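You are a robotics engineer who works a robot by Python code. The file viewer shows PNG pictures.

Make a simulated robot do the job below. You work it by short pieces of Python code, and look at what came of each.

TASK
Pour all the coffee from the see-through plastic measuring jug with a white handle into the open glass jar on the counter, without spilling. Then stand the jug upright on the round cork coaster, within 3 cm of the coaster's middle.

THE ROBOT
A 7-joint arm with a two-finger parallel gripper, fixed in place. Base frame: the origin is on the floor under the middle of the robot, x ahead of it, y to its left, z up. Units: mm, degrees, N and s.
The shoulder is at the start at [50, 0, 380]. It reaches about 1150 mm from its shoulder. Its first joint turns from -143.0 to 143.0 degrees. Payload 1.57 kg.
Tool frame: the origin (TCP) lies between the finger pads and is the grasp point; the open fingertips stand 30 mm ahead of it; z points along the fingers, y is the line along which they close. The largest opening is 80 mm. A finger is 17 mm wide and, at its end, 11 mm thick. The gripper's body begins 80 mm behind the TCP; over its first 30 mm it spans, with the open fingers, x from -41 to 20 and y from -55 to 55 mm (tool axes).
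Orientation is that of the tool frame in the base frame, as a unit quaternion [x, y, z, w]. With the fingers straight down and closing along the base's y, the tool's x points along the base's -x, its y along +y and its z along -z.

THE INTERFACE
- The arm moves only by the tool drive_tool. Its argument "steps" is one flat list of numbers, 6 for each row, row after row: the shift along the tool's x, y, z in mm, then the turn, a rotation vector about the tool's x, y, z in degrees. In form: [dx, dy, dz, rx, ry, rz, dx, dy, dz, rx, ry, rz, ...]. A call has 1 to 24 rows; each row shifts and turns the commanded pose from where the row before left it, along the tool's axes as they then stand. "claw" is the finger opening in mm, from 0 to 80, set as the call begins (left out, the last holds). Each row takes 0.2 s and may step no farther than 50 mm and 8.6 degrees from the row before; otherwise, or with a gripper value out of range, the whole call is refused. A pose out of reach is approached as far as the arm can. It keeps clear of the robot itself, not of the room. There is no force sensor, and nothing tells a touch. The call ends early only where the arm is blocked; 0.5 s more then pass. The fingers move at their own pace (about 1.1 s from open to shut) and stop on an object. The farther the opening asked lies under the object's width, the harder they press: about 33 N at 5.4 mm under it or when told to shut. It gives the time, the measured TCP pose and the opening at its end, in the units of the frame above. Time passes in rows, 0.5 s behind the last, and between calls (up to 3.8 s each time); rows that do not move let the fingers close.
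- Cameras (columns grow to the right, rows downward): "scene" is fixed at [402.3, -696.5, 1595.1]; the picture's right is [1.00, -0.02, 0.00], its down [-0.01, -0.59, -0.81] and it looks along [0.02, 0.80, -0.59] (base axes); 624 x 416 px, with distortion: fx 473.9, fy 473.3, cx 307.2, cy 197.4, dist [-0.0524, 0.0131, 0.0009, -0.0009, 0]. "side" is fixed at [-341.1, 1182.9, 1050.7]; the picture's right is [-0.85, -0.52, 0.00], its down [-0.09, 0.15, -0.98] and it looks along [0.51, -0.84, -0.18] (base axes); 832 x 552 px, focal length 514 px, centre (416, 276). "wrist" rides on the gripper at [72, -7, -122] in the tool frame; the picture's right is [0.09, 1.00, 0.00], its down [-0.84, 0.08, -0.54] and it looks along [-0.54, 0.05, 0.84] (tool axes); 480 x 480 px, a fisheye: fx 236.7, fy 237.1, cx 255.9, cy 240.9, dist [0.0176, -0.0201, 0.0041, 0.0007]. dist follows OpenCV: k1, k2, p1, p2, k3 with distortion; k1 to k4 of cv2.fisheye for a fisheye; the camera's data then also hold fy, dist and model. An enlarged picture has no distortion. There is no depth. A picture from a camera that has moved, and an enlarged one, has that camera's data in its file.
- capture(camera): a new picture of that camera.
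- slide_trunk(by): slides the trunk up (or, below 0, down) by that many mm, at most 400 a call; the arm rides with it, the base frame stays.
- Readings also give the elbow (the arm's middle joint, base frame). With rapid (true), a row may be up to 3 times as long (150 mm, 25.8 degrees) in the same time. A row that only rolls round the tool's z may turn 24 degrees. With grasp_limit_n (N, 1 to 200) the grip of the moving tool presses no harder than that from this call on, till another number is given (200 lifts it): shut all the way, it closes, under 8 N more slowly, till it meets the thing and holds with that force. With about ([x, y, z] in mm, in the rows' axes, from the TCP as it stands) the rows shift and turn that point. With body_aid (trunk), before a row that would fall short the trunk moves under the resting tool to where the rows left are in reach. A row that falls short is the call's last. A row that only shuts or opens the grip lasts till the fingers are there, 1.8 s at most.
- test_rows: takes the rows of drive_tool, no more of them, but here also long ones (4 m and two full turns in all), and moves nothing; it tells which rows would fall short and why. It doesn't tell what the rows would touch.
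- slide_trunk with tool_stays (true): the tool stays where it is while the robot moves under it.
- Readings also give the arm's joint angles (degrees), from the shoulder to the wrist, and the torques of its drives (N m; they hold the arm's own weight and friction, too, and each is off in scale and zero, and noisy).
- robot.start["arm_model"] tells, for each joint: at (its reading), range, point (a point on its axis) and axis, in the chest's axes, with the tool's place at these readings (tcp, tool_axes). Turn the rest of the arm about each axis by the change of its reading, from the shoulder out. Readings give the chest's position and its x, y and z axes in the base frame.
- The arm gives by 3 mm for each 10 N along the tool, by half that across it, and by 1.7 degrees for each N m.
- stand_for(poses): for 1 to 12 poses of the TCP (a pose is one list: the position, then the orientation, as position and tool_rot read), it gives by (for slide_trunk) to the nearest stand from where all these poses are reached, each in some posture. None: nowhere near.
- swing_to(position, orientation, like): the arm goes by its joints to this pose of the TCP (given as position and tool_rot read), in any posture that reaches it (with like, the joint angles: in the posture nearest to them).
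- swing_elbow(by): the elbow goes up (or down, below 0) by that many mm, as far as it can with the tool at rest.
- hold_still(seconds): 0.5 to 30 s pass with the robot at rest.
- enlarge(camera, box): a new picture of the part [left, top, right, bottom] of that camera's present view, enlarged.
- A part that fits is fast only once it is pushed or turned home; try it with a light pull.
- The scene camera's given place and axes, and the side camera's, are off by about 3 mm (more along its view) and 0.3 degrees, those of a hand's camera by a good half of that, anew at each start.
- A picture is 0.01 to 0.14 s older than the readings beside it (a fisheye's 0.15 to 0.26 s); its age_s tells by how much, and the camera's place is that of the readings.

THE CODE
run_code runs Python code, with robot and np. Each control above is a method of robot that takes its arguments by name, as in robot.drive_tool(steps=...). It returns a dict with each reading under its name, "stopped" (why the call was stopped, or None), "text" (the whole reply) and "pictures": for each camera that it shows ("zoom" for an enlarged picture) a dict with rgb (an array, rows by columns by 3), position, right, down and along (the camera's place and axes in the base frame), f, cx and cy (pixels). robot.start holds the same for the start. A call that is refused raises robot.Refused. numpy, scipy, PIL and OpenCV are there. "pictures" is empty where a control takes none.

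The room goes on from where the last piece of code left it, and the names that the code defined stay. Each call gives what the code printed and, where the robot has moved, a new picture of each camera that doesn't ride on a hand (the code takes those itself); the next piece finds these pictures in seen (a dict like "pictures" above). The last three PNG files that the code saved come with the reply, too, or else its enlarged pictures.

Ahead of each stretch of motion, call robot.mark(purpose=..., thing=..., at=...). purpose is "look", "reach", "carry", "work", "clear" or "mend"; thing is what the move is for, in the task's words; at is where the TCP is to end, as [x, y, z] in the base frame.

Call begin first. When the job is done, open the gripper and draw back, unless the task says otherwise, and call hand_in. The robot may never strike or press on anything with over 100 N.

Request:
begin()

```text
The code runs in /workdir/runs/start0.
clock: 0.0
position: [260.6, 275.9, 333.7]
tool_rot: [0.0, 1.0, -0.001, -0.001]
finger_gap: 80.1
joint angles: [-52.4, 5.8, -2.3, 35.7, 12.7, 6.8, 41.9]
joint torques: [-0.23, -10.24, 0.28, -1.58, -0.05, 0.05, 0.0]
elbow: [209.1, 226.3, 819.2]
trunk travel left (down, up): [-100.0, 110.0]
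chest position: [0.1, 1.0, 464.5]
chest axes: [[1.0, 0.0, -0.0004], [0.0, 1.0, -0.0024], [0.0004, 0.0024, 1.0]]
at 0 s; pictures: scene, side
```

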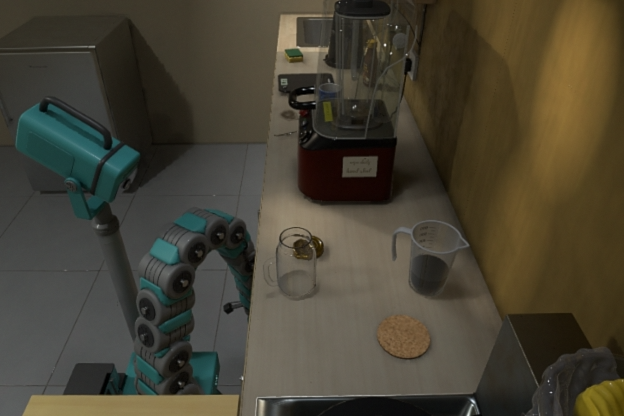

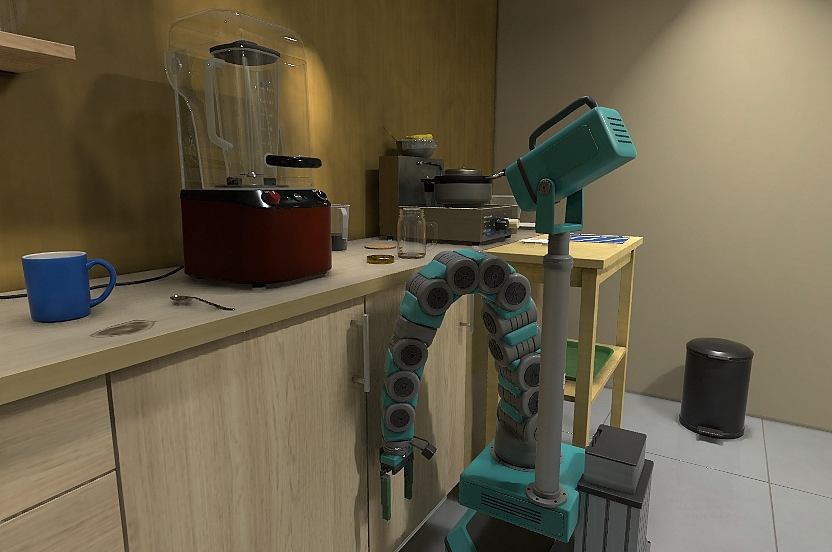

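```python
import numpy as np, pprint
from PIL import Image
s=robot.start
for k,v in s.items():
    if k not in ('pictures',): print(k, v)
for c,p in s['pictures'].items(): print(c,{k:v for k,v in p.items() if k!='rgb'})
z1=robot.enlarge(camera='scene',box=[370,205,490,305])
z2=robot.enlarge(camera='scene',box=[245,210,355,310])
z3=robot.enlarge(camera='side',box=[310,190,450,280])
for z in (z1,z2,z3): print({k:(v if k!='rgb' else v.shape) for k,v in z['pictures']['zoom'].items()})
```

```text
stopped None
text clock: 0.0
position: [260.6, 275.9, 333.7]
tool_rot: [0.0, 1.0, -0.001, -0.001]
finger_gap: 80.1
joint angles: [-52.4, 5.8, -2.3, 35.7, 12.7, 6.8, 41.9]
joint torques: [-0.23, -10.24, 0.28, -1.58, -0.05, 0.05, 0.0]
elbow: [209.1, 226.3, 819.2]
trunk travel left (down, up): [-100.0, 110.0]
chest position: [0.1, 1.0, 464.5]
chest axes: [[1.0, 0.0, -0.0004], [0.0, 1.0, -0.0024], [0.0004, 0.0024, 1.0]]
clock 0.0
position [260.6, 275.9, 333.7]
tool_rot [0.0, 1.0, -0.001, -0.001]
finger_gap 80.1
joint angles [-52.4, 5.8, -2.3, 35.7, 12.7, 6.8, 41.9]
joint torques [-0.23, -10.24, 0.28, -1.58, -0.05, 0.05, 0.0]
elbow [209.1, 226.3, 819.2]
trunk travel left (down, up) [-100.0, 110.0]
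chest position [0.1, 1.0, 464.5]
chest axes [[1.0, 0.0, -0.0004], [0.0, 1.0, -0.0024], [0.0004, 0.0024, 1.0]]
arm_model {'at': [-52.44, 5.78, -2.26, 35.69, 12.68, 6.75, 41.87], 'range': [[-141.0, 141.0], [-24.0, 37.0], [-36.0, 36.0], [-17.0, 37.0], [-164.0, 164.0], [-39.0, 39.0], [-172.0, 172.0]], 'point': [[49.8, -0.9, -84.7], [63.0, 15.7, 142.4], [86.8, 51.1, 279.9], [206.6, 223.8, 352.9], [225.2, 240.7, 285.5], [260.4, 273.0, 84.9], [260.4, 273.2, 24.9]], 'axis': [[0.0004, 0.0024, -1.0], [-2.3781, 1.8288, 0.0035], [1.1641, 1.5148, -0.5918], [-3.2181, 2.3572, -0.296], [0.2582, 0.2348, -0.9371], [-2.0024, 2.2339, 0.008], [0.0004, 0.0039, -1.0]], 'slides': [False, False, False, False, False, False, False], 'tcp': [260.5, 273.8, -130.1], 'tool_axes': [[-1.0, 0.0, -0.0004], [0.0, 1.0, 0.0039], [0.0004, 0.0039, -1.0]]}
scene {'position': array([ 402.3, -696.5, 1595.1]), 'right': array([ 0.9997, -0.0237,  0.    ]), 'down': array([-0.0141, -0.5929, -0.8051]), 'along': array([ 0.0191,  0.8049, -0.5931]), 'f': 473.9, 'cx': 307.2, 'cy': 197.4, 'fy': 473.3, 'dist': array([-0.0524,  0.0131,  0.0009, -0.0009,  0.    ]), 'model': 'radial', 'age_s': 0.103}
wrist {'position': array([188.7, 267.8, 454.4]), 'right': array([-9.200e-02,  9.957e-01, -5.000e-04]), 'down': array([0.837 , 0.0776, 0.5416]), 'along': array([ 0.5393,  0.0494, -0.8406]), 'f': 236.7, 'cx': 255.9, 'cy': 240.9, 'fy': 237.1, 'dist': array([ 0.0176, -0.0201,  0.0041,  0.0007]), 'model': 'fisheye', 'age_s': 0.201}
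side {'position': array([-341.1, 1182.9, 1050.7]), 'right': array([-0.8534, -0.5212,  0.    ]), 'down': array([-0.0923,  0.1511, -0.9842]), 'along': array([ 0.513, -0.84 , -0.177]), 'f': 514.2, 'cx': 416.0, 'cy': 276.0, 'age_s': 0.102}
{'position': array([ 402.3, -696.5, 1595.1]), 'right': array([ 0.9997, -0.0237,  0.    ]), 'down': array([-0.0141, -0.5929, -0.8051]), 'along': array([ 0.0191,  0.8049, -0.5931]), 'f': 1937.9, 'cx': -194.5, 'cy': -31.1, 'age_s': 0.103, 'rgb': (414, 624, 3)}
{'position': array([ 402.3, -696.5, 1595.1]), 'right': array([ 0.9997, -0.0237,  0.    ]), 'down': array([-0.0141, -0.5929, -0.8051]), 'along': array([ 0.0191,  0.8049, -0.5931]), 'f': 1953.0, 'cx': 341.5, 'cy': -52.2, 'age_s': 0.103, 'rgb': (414, 624, 3)}
{'position': array([-341.1, 1182.9, 1050.7]), 'right': array([-0.8534, -0.5212,  0.    ]), 'down': array([-0.0923,  0.1511, -0.9842]), 'along': array([ 0.513, -0.84 , -0.177]), 'f': 3055.8, 'cx': 629.9, 'cy': 519.7, 'age_s': 0.102, 'rgb': (552, 832, 3)}
at 0 s; pictures: 002_zoom.png, 003_zoom.png, 004_zoom.png
```

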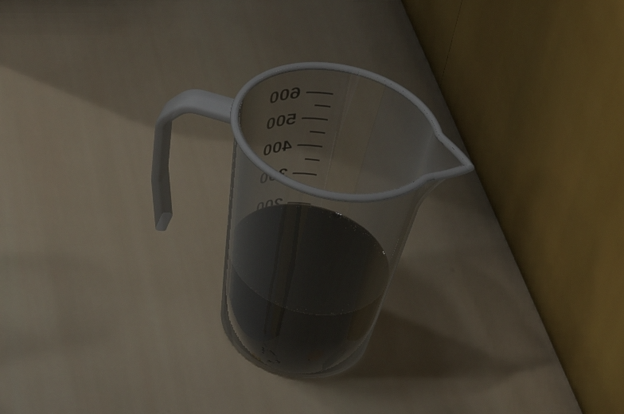

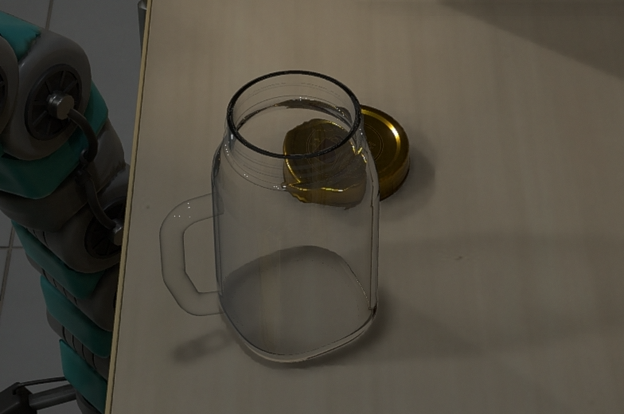

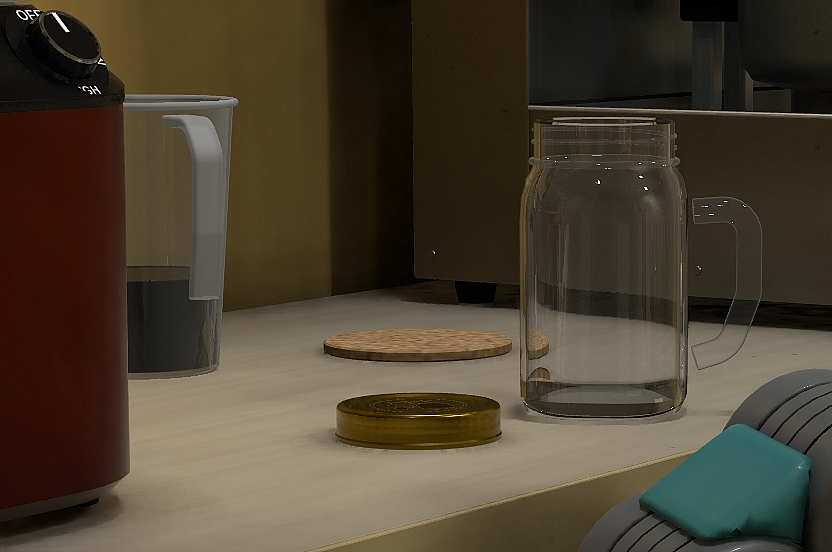

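```python
import cv2
from scipy.spatial.transform import Rotation as Rot
from scipy.optimize import least_squares
def ray(p,u,v):
    if 'dist' in p and p.get('model')=='radial':
        K=np.array([[p['f'],0,p['cx']],[0,p['fy'],p['cy']],[0,0,1]])
        x,y=cv2.undistortPoints(np.array([[[u,v]]],float),K,np.array(p['dist']))[0,0]
    elif p.get('model')=='fisheye':
        K=np.array([[p['f'],0,p['cx']],[0,p['fy'],p['cy']],[0,0,1]])
        x,y=cv2.fisheye.undistortPoints(np.array([[[u,v]]],float),K,np.array(p['dist']))[0,0]
    else:
        x=(u-p['cx'])/p['f'];y=(v-p['cy'])/p['f']
    d=x*np.array(p['right'])+y*np.array(p['down'])+np.array(p['along'])
    return np.array(p['position'],float),d/np.linalg.norm(d)
def proj(p,X):
    X=np.atleast_2d(np.array(X,float))-np.array(p['position'])
    c=np.stack([X@p['right'],X@p['down'],X@p['along']],1)
    if p.get('model')=='radial':
        K=np.array([[p['f'],0,p['cx']],[0,p['fy'],p['cy']],[0,0,1]])
        return cv2.projectPoints(c,np.zeros(3),np.zeros(3),K,np.array(p['dist']))[0][:,0]
    if p.get('model')=='fisheye':
        r=np.hypot(c[:,0],c[:,1]); th=np.arctan2(r,c[:,2]); k=p['dist']
        td=th*(1+k[0]*th**2+k[1]*th**4+k[2]*th**6+k[3]*th**8)
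        return np.stack([p['f']*td*c[:,0]/r+p['cx'],p['fy']*td*c[:,1]/r+p['cy']],1)
    return np.stack([p['f']*c[:,0]/c[:,2]+p['cx'],p['f']*c[:,1]/c[:,2]+p['cy']],1)
def tri(*obs):
    A=np.zeros((3,3));b=np.zeros(3);rs=[]
    for p,u,v in obs:
        o,d=ray(p,u,v);M=np.eye(3)-np.outer(d,d);A+=M;b+=M@o;rs.append((o,M))
    X=np.linalg.solve(A,b)
    return X.round(1),[round(float(np.linalg.norm(M@(X-o))),1) for o,M in rs]
def onz(p,u,v,z):
    o,d=ray(p,u,v);return (o+d*(z-o[2])/d[2]).round(1)
def zoom(cam,box): return robot.enlarge(camera=cam,box=box)['pictures']['zoom']
def show(p,name,scale=2,gain=1.0,pts=None,crop=None,gamma=1.0):
    im=p['rgb'].astype(float)
    im=np.clip(255*(im*gain/255)**gamma,0,255).astype(np.uint8)
    im=cv2.resize(im,None,fx=scale,fy=scale,interpolation=cv2.INTER_CUBIC)
    if pts is not None:
        for q in proj(p,pts):
            cv2.circle(im,(int(round((q[0]+.5)*scale-.5)),int(round((q[1]+.5)*scale-.5))),1,(255,0,0),-1)
    if crop: im=im[int(crop[1]*scale):int(crop[3]*scale),int(crop[0]*scale):int(crop[2]*scale)]
    Image.fromarray(im).save(name)
J1=z1['pictures']['zoom'];G1=z2['pictures']['zoom'];S1=z3['pictures']['zoom']
print('jar rim',tri((G1,294,114),(S1,604,121)))
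print('lid',tri((G1,346,142),(S1,418,404)))
C1=zoom('scene',[355,300,459,370])
show(J1,'a.png',2,2.0);show(G1,'b.png',2,2.0);show(C1,'c.png',2,1.6)
```

```text
jar rim (array([3.958e+02, 2.000e-01, 9.839e+02]), [0.8, 0.8])
lid (array([423. , 110.1, 866.1]), [1.2, 1.2])
at 0 s; pictures: a.png, b.png, c.png
```

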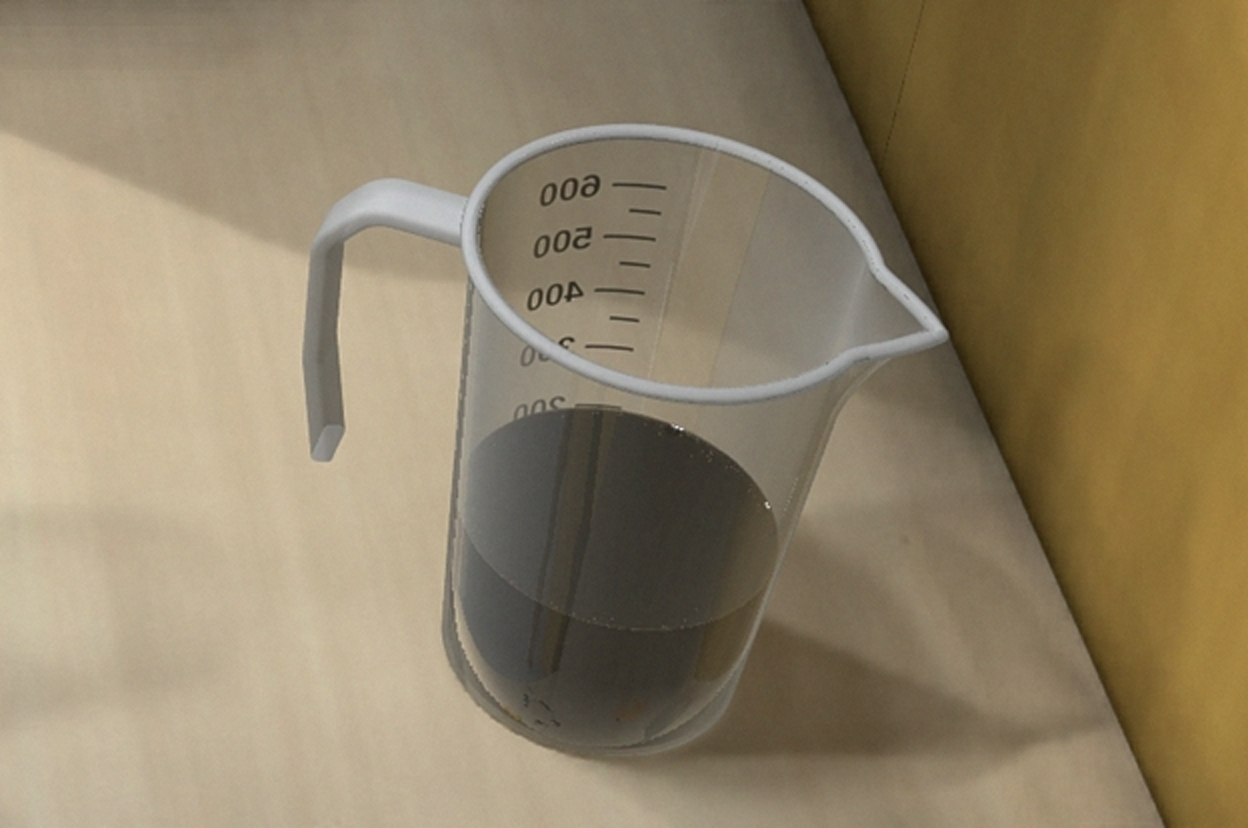

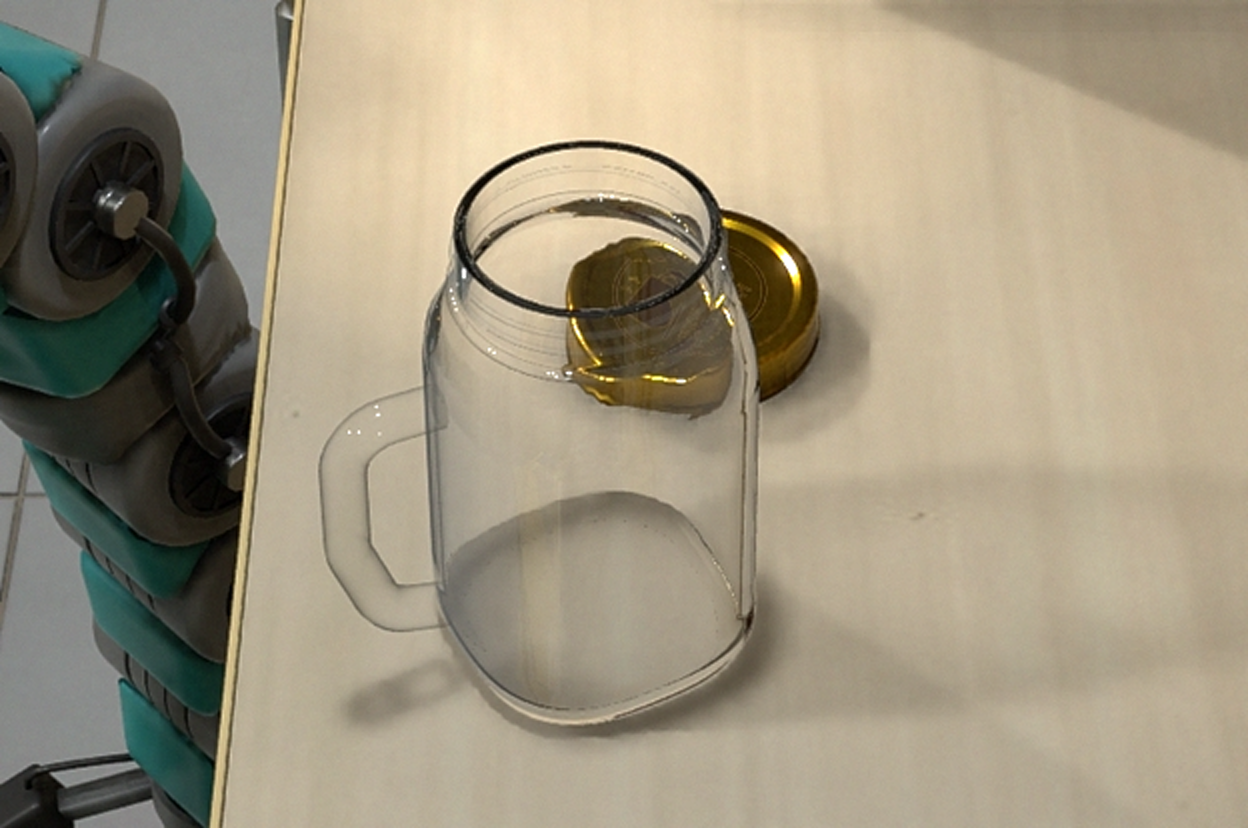

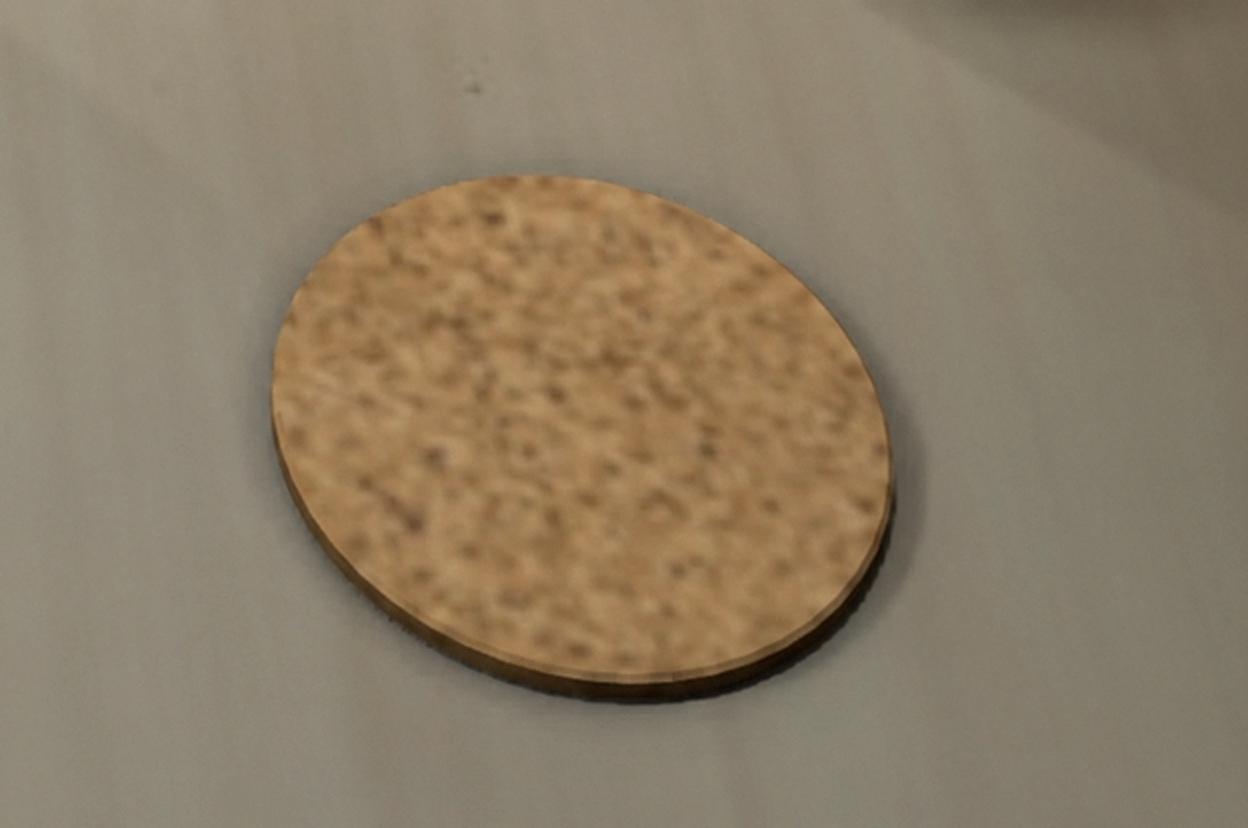

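```python
np.set_printoptions(suppress=True,precision=2)
def h2(u,v,s=2): return ((u+.5)/s-.5,(v+.5)/s-.5)
def fitc(obs,x0,fixz=None):
    def res(x):
        z=x[2] if fixz is None else fixz
        th=np.linspace(0,2*np.pi,1440)
        P=np.stack([x[0]+x[3]*np.cos(th),x[1]+x[3]*np.sin(th),z+0*th],1)
        r=[]
        for p,pts in obs:
            Q=proj(p,P)
            for q in pts:
                d=np.linalg.norm(Q-np.array(q),axis=1);i=min(max(d.argmin(),1),len(Q)-2)
                t=Q[i+1]-Q[i-1];t/=np.linalg.norm(t);w=np.array(q)-Q[i]
                r.append(t[0]*w[1]-t[1]*w[0])
        r.append(0 if fixz is None else x[2]-fixz)
        return np.array(r)
    s=least_squares(res,x0,diff_step=1e-4);return s.x,np.abs(s.fun).max()
cpts=[h2(*q) for q in [(272,390),(305,280),(400,203),(535,175),(690,210),(820,300),(890,460),(850,580),(760,655),(630,683),(480,650),(350,560)]]
print('coaster',fitc([(C1,cpts),(S1,[(323,343),(437,329),(437,353)])],[590,-80,860,50]))
jr=[h2(*q) for q in [(466,235),(490,180),(550,142),(630,130),(720,143),(800,185),(860,240),(800,380),(710,396),(620,381),(540,340),(485,290)]]
print('jugrim',fitc([(J1,jr),(S1,[(236,101),(160,97),(160,106)])],[640,0,990,45]))
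gr=[h2(*q) for q in [(455,228),(490,168),(590,141),(680,166),(724,230),(680,295),(590,318),(500,296)]]
print('jar',fitc([(G1,gr),(S1,[(532,121),(677,121),(604,117.5)])],[396,0,984,35]))
S2=zoom('side',[315,195,365,260]); show(S2,'a.png',1.5,1.6)
S3=zoom('side',[340,140,540,280]); show(S3,'b.png',1.5,1.6)
C2=zoom('scene',[230,100,624,416]); show(C2,'c.png',2,1.8)
print({k:v for k,v in S2.items() if k!='rgb'},S2['rgb'].shape)
```

```text
coaster (array([ 597.78, -138.62,  856.07,   49.63]), np.float64(1.8668682664052978))
jugrim (array([670.83,  -4.1 , 986.03,  47.48]), np.float64(1.5853488751779115))
jar (array([395.83,   0.98, 983.92,  32.15]), np.float64(4.601696038852312))
{'position': array([-341.1, 1182.9, 1050.7]), 'right': array([-0.85, -0.52,  0.  ]), 'down': array([-0.09,  0.15, -0.98]), 'along': array([ 0.51, -0.84, -0.18]), 'f': 4366.7, 'cx': 1061.4, 'cy': 687.9, 'age_s': 0.102} (552, 832, 3)
at 0 s; pictures: a.png, b.png, c.png
```

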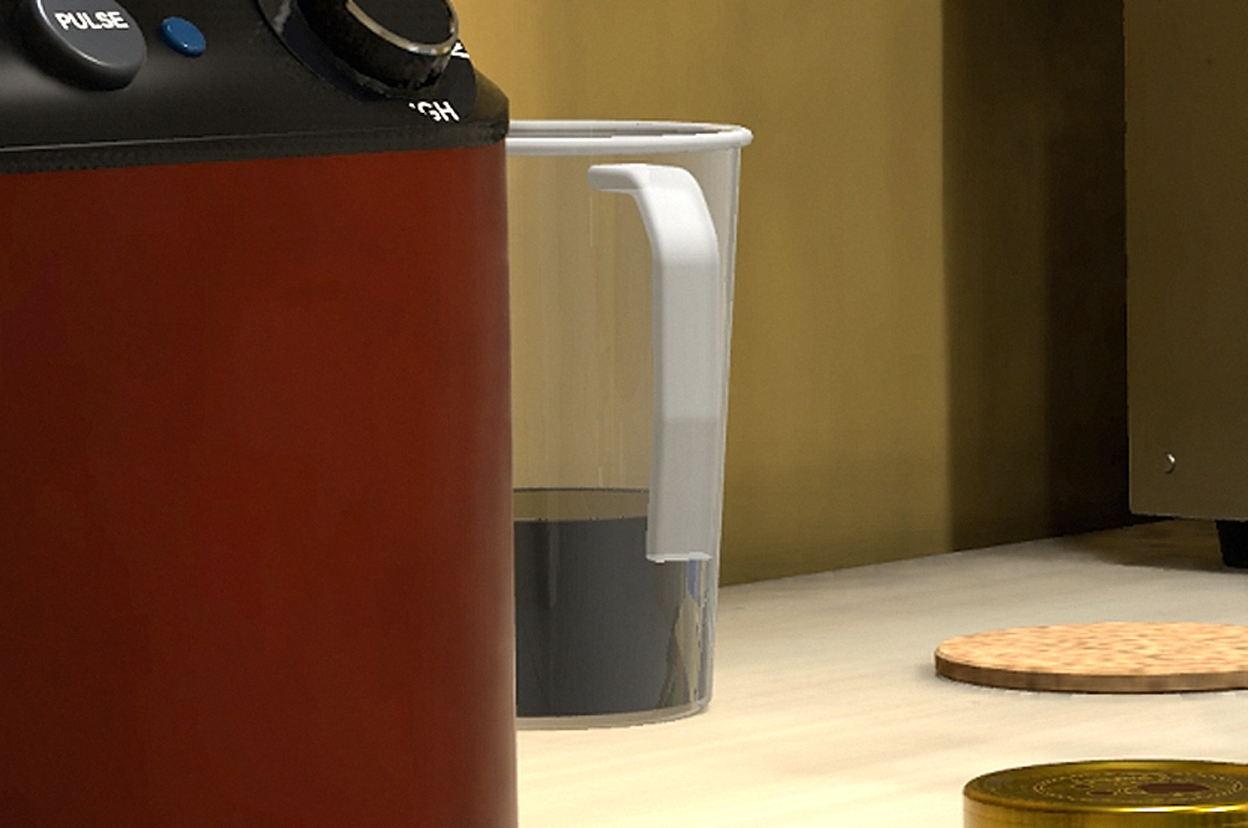

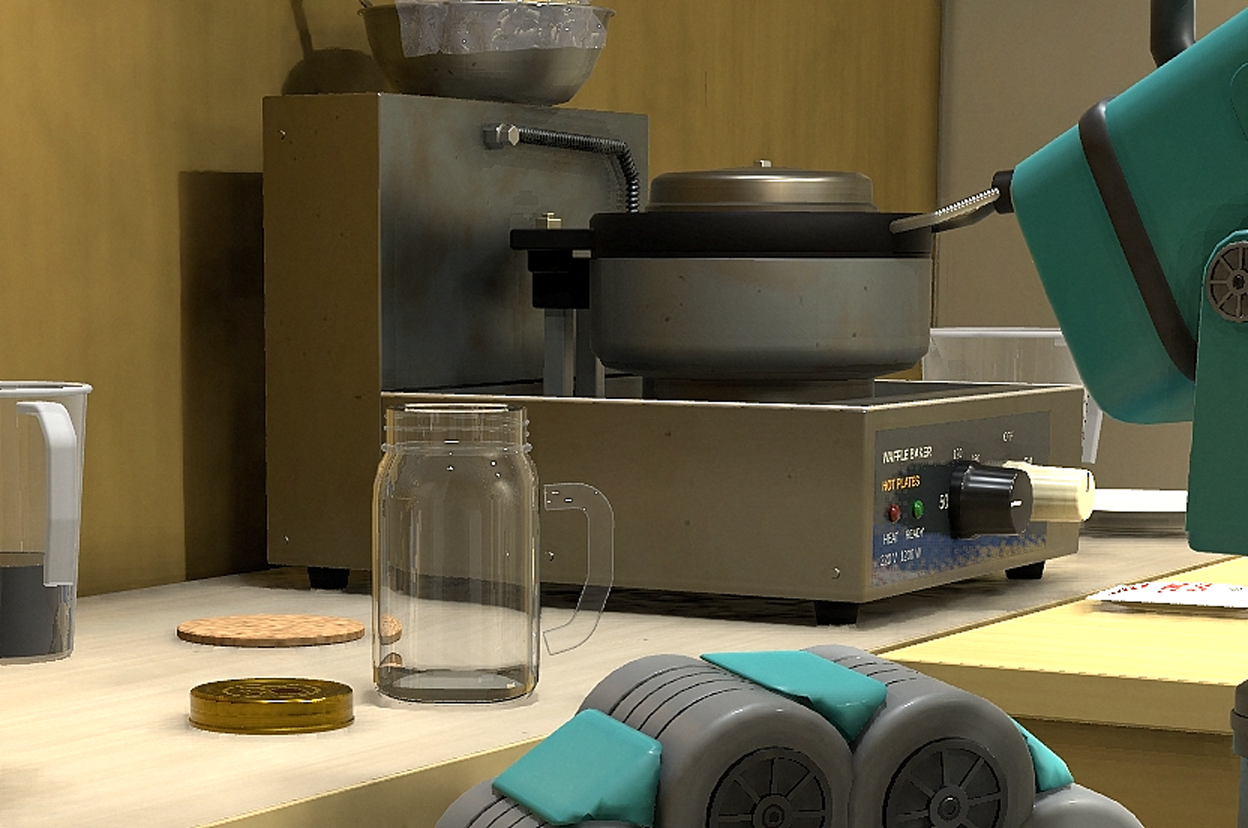

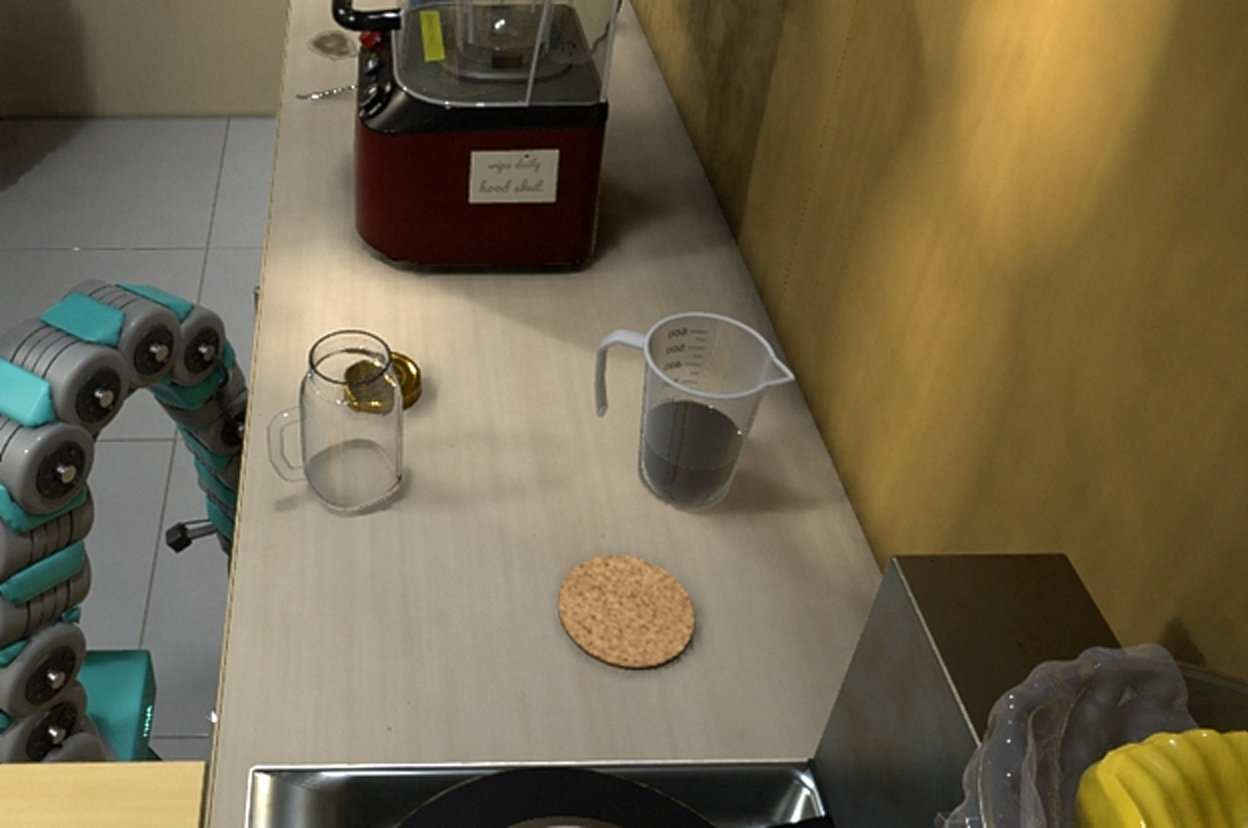

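```python
print('handle tip',tri((J1,*h2(327,443)),(S2,*h2(678,557,1.5))))
print('handle kink',tri((J1,*h2(320,355)),(S2,*h2(687,420,1.5))))
print('handle upper',tri((J1,*h2(322,243)),(S2,*h2(688,262,1.5))))
print('handle root',tri((J1,*h2(466,212)),(S2,*h2(618,170,1.5))))
print('spout',onz(J1,*h2(944,334),986), onz(J1,*h2(944,334),983))
print('jar',fitc([(G1,gr),(S1,[(532,121),(677,121)])],[396,0,984,35]))
print('jar base',onz(S1,604,419,850), onz(G1,*h2(590,725),850))
Z=850
for n,(u,v) in dict(edge1=(217,760),edge2=(283,100),wall1=(880,570),wall2=(740,240),blL=(385,265),blR=(590,272)).items(): print(n,onz(C2,*h2(u,v),Z))
print('waffle top corner',tri((C2,*h2(892,556)),(S3,*h2(380,94,1.5))), tri((C2,*h2(1063,553)),(S3,*h2(264,97,1.5))))
print('waffle base corner',tri((C2,*h2(250,768)),(S3,*h2(866,408,1.5))))
sc=robot.start['pictures']['scene'];sd=robot.start['pictures']['side']
print('blender handle',tri((sc,291,100),(sd,321,163)))
print('head front',tri((sc,130,180),(sd,512,185)), 'head rear',tri((sc,25,125),(sd,622,135)))
print('mast top',tri((sc,106,226),(sd,558,262)))
print('cart corner',tri((sc,239,395),(sd,483,253)))
W0=robot.capture(camera='wrist')['pictures']['wrist'];show(W0,'a.png',2,1.3)
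S4=zoom('side',[350,230,560,540]); show(S4,'b.png',1.5,1.6)
C3=zoom('scene',[0,80,280,416]); show(C3,'c.png',2,1.8)
```

```text
handle tip (array([605.1,  30.1, 894.2]), [0.1, 0.1])
handle kink (array([600.4,  30.8, 925. ]), [0.7, 0.7])
handle upper (array([597.3,  33. , 960.6]), [0.6, 0.6])
handle root (array([627.9,  20.4, 980.2]), [0.0, 0.0])
spout [728.2 -32.4 986. ] [729.8 -29.2 983. ]
jar (array([395.85,   0.82, 984.09,  32.15]), np.float64(4.577400300768439))
jar base [385.4  16.  850. ] [394.7 -33.6 850. ]
edge1 [ 304.6 -248.8  850. ]
edge2 [311.7 647.6 850. ]
wall1 [ 801.5 -103.3  850. ]
wall2 [809.  332.3 850. ]
blL [431.1 297.  850. ]
blR [640.6 280.1 850. ]
waffle top corner (array([ 652.3, -329.7, 1144.2]), [0.1, 0.1]) (array([ 734.2, -329.5, 1144.3]), [0.3, 0.3])
waffle base corner (array([ 339.4, -326.7,  971.3]), [0.3, 0.3])
blender handle (array([ 385.7,  371.1, 1097.3]), [6.5, 6.5])
head front (array([  61.6,  117.1, 1047.9]), [5.9, 5.9]) head rear (array([-164.8,  191.8, 1137.4]), [3.2, 3.2])
mast top (array([-47.6, 154.5, 893.7]), [2.2, 2.2])
cart corner (array([ 294.7, -246.3,  843. ]), [1.4, 1.4])
at 0 s; pictures: a.png, b.png, c.png
```

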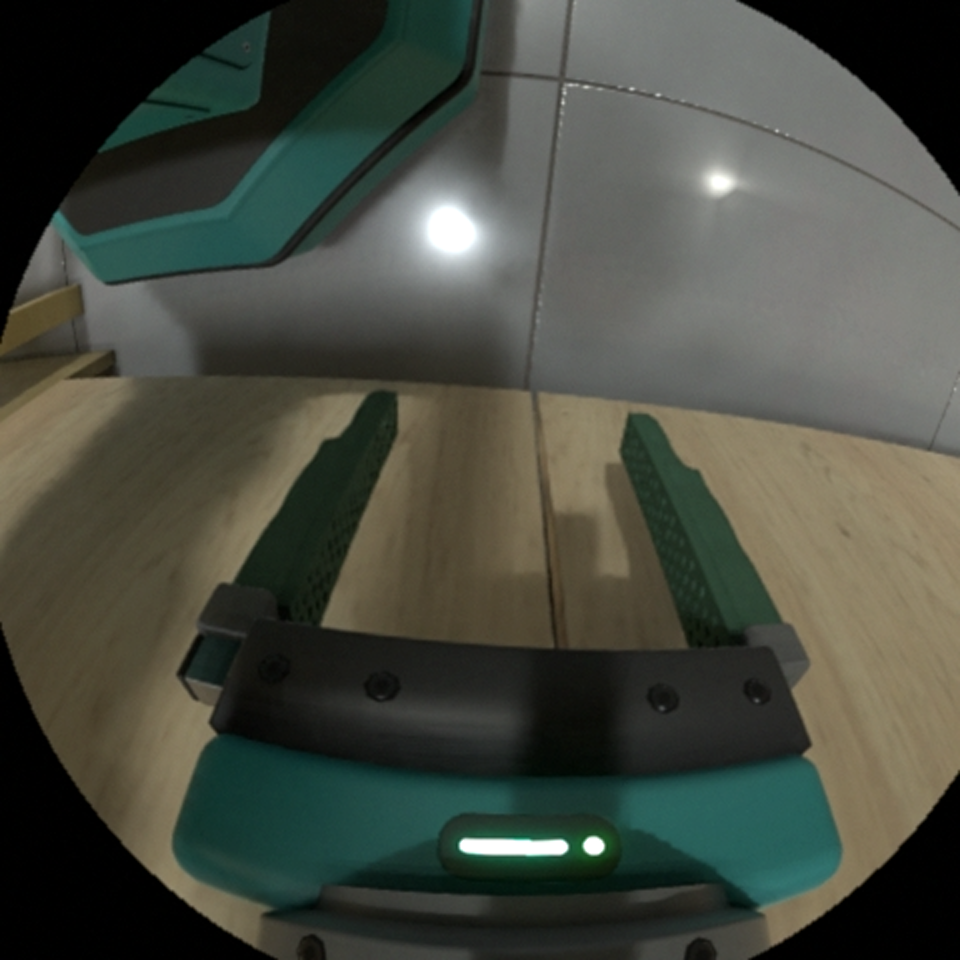

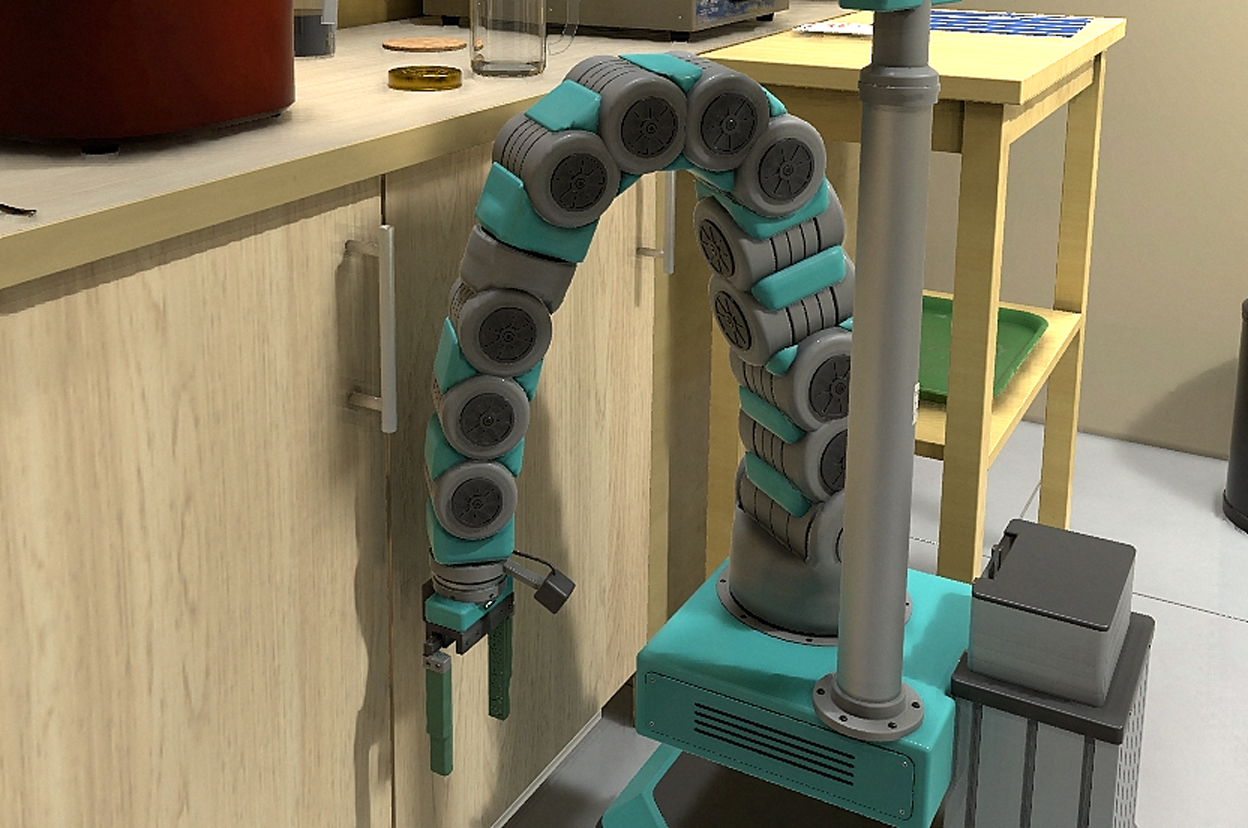

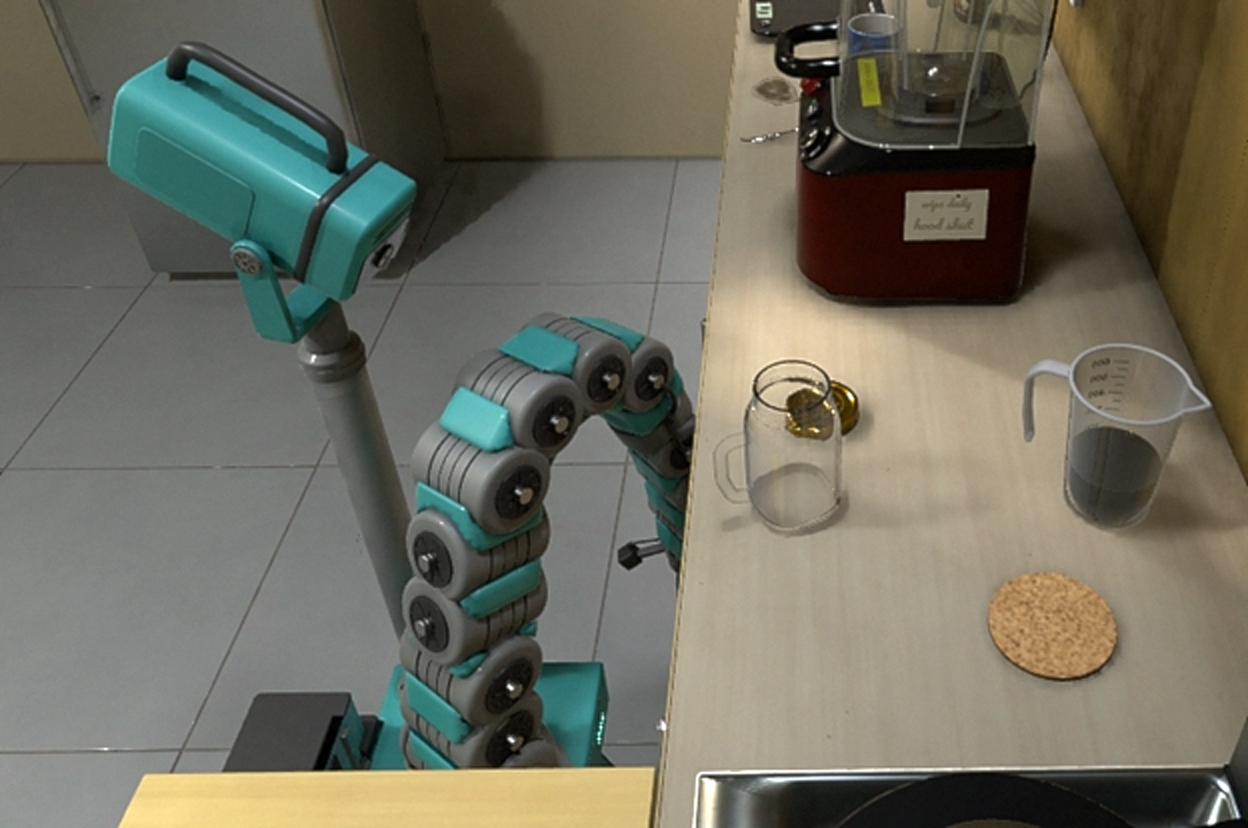

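```python
am=robot.start['arm_model']
LIM=np.array(am['range']);q0=np.array(am['at'])
def Rx(a):c,s=np.cos(a),np.sin(a);return np.array([[1,0,0],[0,c,-s],[0,s,c]])
def Ry(a):c,s=np.cos(a),np.sin(a);return np.array([[c,0,s],[0,1,0],[-s,0,c]])
def Rz(a):c,s=np.cos(a),np.sin(a);return np.array([[c,-s,0],[s,c,0],[0,0,1]])
PAR=dict(h=85.,a=72.,g=63.,k=72.,e=60.,t=155.)
def fk(q,tr=0.,P=PAR,full=False):
    q=np.radians(q);p=np.array([50.,0,380+tr]);R=Rz(-q[0]);pts=[p.copy()];ax=[(0,-R[:,2],p.copy())]
    def go(l):
        nonlocal p
        p=p+l*R[:,2];pts.append(p)
    go(P['h'])
    for i in range(3): ax.append((1,R[:,1],p));R=R@Ry(q[1]);go(P['a'])
    for i in range(2): ax.append((2,R[:,0],p));R=R@Rx(q[2]);go(P['a'])
    for i in range(4): ax.append((3,R[:,1],p));R=R@Ry(q[3]);go(P['a'])
    ax.append((4,R[:,2],p));R=R@Rz(q[4]);go(P['g'])
    for i in range(3): ax.append((5,R[:,1],p));R=R@Ry(q[5]);go(P['k'] if i<2 else P['e'])
    ax.append((6,R[:,2],p));R=R@Rz(q[6]);go(P['t'])
    if full:
        J=np.zeros((6,7))
        for j,a,o in ax: J[:3,j]+=np.cross(a,p-o);J[3:,j]+=a
        return p,R,np.array(pts),J,ax
    return p,R
p,R,pts,J,ax=fk(q0,full=True)
print(p,R,sep='\n');print(pts)
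ch=np.array(robot.start['chest position']);CA=np.array(robot.start['chest axes']).T
print('given',[(ch+CA@np.array(x)).round(1) for x in am['point']])
print(J[3:].T,(CA@np.array(am['axis']).T).T,sep='\n')
t=robot.test_rows(steps=[0,0,-100,0,0,0]);print(t)
```

```text
[260.6  274.59 334.02]
[[-1. -0. -0.]
 [-0.  1.  0.]
 [ 0.  0. -1.]]
[[ 50.     0.   380.  ]
 [ 50.     0.   465.  ]
 [ 54.42   5.75 536.63]
 [ 63.22  17.19 607.17]
 [ 76.3   34.2  675.9 ]
 [ 87.12  52.92 744.58]
 [ 95.66  73.34 813.09]
 [127.04 121.71 856.22]
 [169.47 179.86 857.76]
 [207.01 225.95 817.13]
 [225.57 242.66 749.6 ]
 [241.8  257.29 690.51]
 [254.31 268.59 620.51]
 [260.61 274.33 549.02]
 [260.61 274.4  489.02]
 [260.6  274.59 334.02]]
given [array([ 49.9,  -0.1, 379.8]), array([ 63.2,  17. , 606.8]), array([ 87. ,  52.8, 744.2]), array([206.8, 225.6, 816.8]), array([225.4, 242.4, 749.3]), array([260.5, 274.2, 548.6]), array([260.5, 274.3, 488.6])]
[[ 0.    0.   -1.  ]
 [-2.38  1.83  0.  ]
 [ 1.16  1.51 -0.6 ]
 [-3.22  2.36 -0.3 ]
 [ 0.26  0.23 -0.94]
 [-2.    2.23  0.  ]
 [-0.    0.   -1.  ]]
[[ 0.    0.   -1.  ]
 [-2.38  1.83  0.  ]
 [ 1.16  1.51 -0.6 ]
 [-3.22  2.36 -0.3 ]
 [ 0.26  0.23 -0.94]
 [-2.    2.23  0.  ]
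 [ 0.    0.   -1.  ]]
{'stopped': None, 'text': 'every row is in reach', 'every row is in reach': '', 'pictures': {}}
at 0 s; pictures: scene, side
```

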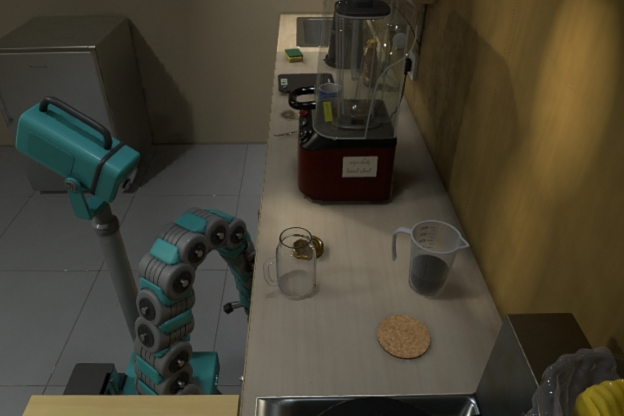

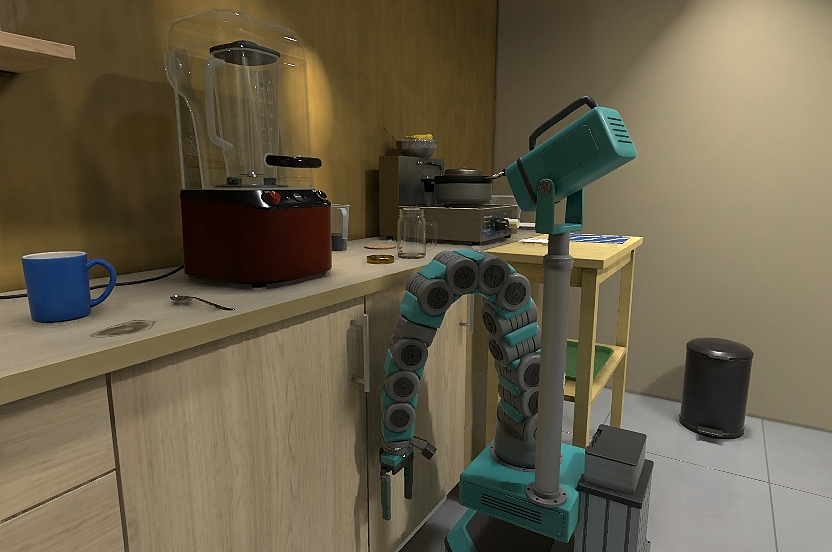

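```python
def rv(R): return Rot.from_matrix(R).as_rotvec()
def ik(p,R,q,tr,it=80,qref=None,wn=0.0,m=1.0):
    q=np.array(q,float);lo=LIM[:,0]+m;hi=LIM[:,1]-m
    def res(x):
        pp,RR=fk(x,tr);r=np.r_[pp-p,200*rv(RR@R.T)]
        return np.r_[r,wn*(x-(q if qref is None else qref))*np.array([1,3,2,4,1,3,1])]
    def jac(x):
        J=fk(x,tr,full=True)[3]*np.pi/180;J[3:]*=200
        return np.vstack([J,wn*np.diag([1.,3,2,4,1,3,1])])
    s=least_squares(res,np.clip(q,lo+1e-6,hi-1e-6),jac=jac,bounds=(lo,hi),max_nfev=it)
    return s.x,np.linalg.norm(s.fun[:6])
def toolR(az,pitch,camup=True):
    az,pitch=np.radians([az,pitch])
    z=np.array([np.cos(az)*np.cos(pitch),np.sin(az)*np.cos(pitch),-np.sin(pitch)])
    y=np.array([-np.sin(az),np.cos(az),0])*(-1 if camup else 1)
    return np.stack([np.cross(y,z),y,z],1)
JC=np.array([670.8,-4.1,850.]);AZ=-26.4
u=np.array([np.cos(np.radians(AZ)),np.sin(np.radians(AZ)),0])
rng=np.random.default_rng(0)
def allik(p,R,tr,n=25):
    out=[]
    for i in range(n):
        q=rng.uniform(LIM[:,0],LIM[:,1]);q[0]=rng.uniform(-60,60);q[1]=rng.uniform(-5,10);q[2]=rng.uniform(-10,10);q[3]=rng.uniform(0,25)
        x,e=ik(p,R,q,tr,wn=0.002)
        if e<0.5: out.append(x)
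    return out
for tr in (0,110):
  for ph in (10,20,30,40,50,60,70):
    p=JC-80*u+[0,0,90]
    o=allik(p,toolR(AZ,ph),tr,12)
    print(tr,ph,len(o),[x.round(0).tolist() for x in o[:2]])
H1=zoom('scene',[5,85,165,245]);H2=zoom('side',[480,85,660,260])
show(H1,'a.png',2,1.6);show(H2,'b.png',1.5,1.6)
```

```text
0 10 7 [[-7.0, -2.0, -13.0, 22.0, 144.0, -13.0, 64.0], [-32.0, -1.0, 2.0, 23.0, -80.0, 20.0, -100.0]]
0 20 11 [[82.0, -18.0, -28.0, 17.0, 106.0, 27.0, 171.0], [-31.0, -0.0, 2.0, 19.0, 117.0, -22.0, 63.0]]
0 30 12 [[68.0, -10.0, -24.0, 11.0, -107.0, -26.0, 7.0], [-12.0, 2.0, -6.0, 15.0, 153.0, -23.0, 42.0]]
0 40 10 [[-70.0, 2.0, 15.0, 8.0, -86.0, 33.0, -139.0], [-36.0, 4.0, 5.0, 10.0, 130.0, -31.0, 39.0]]
0 50 8 [[-46.0, 9.0, 8.0, -1.0, 124.0, -38.0, 20.0], [-11.0, 8.0, -3.0, 2.0, -22.0, 37.0, -153.0]]
0 60 0 []
0 70 0 []
110 10 11 [[-15.0, -2.0, -16.0, 28.0, -58.0, 10.0, -84.0], [-35.0, -2.0, 7.0, 29.0, 80.0, -22.0, 104.0]]
110 20 9 [[5.0, -4.0, -25.0, 24.0, -163.0, -11.0, 35.0], [12.0, -5.0, -30.0, 23.0, 39.0, 12.0, -159.0]]
110 30 10 [[29.0, -6.0, -30.0, 19.0, -126.0, -19.0, 11.0], [14.0, -3.0, -24.0, 20.0, -153.0, -16.0, 24.0]]
110 40 12 [[18.0, -1.0, -20.0, 17.0, -156.0, -21.0, 24.0], [8.0, -0.0, -15.0, 18.0, 8.0, 21.0, -149.0]]
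110 50 10 [[1.0, 3.0, -9.0, 15.0, -3.0, 26.0, -147.0], [-10.0, 3.0, -4.0, 15.0, 163.0, -26.0, 38.0]]
110 60 10 [[24.0, 4.0, -15.0, 8.0, -159.0, -33.0, 27.0], [79.0, 3.0, -23.0, -5.0, 69.0, 38.0, -139.0]]
110 70 0 []
at 0 s; pictures: a.png, b.png
```

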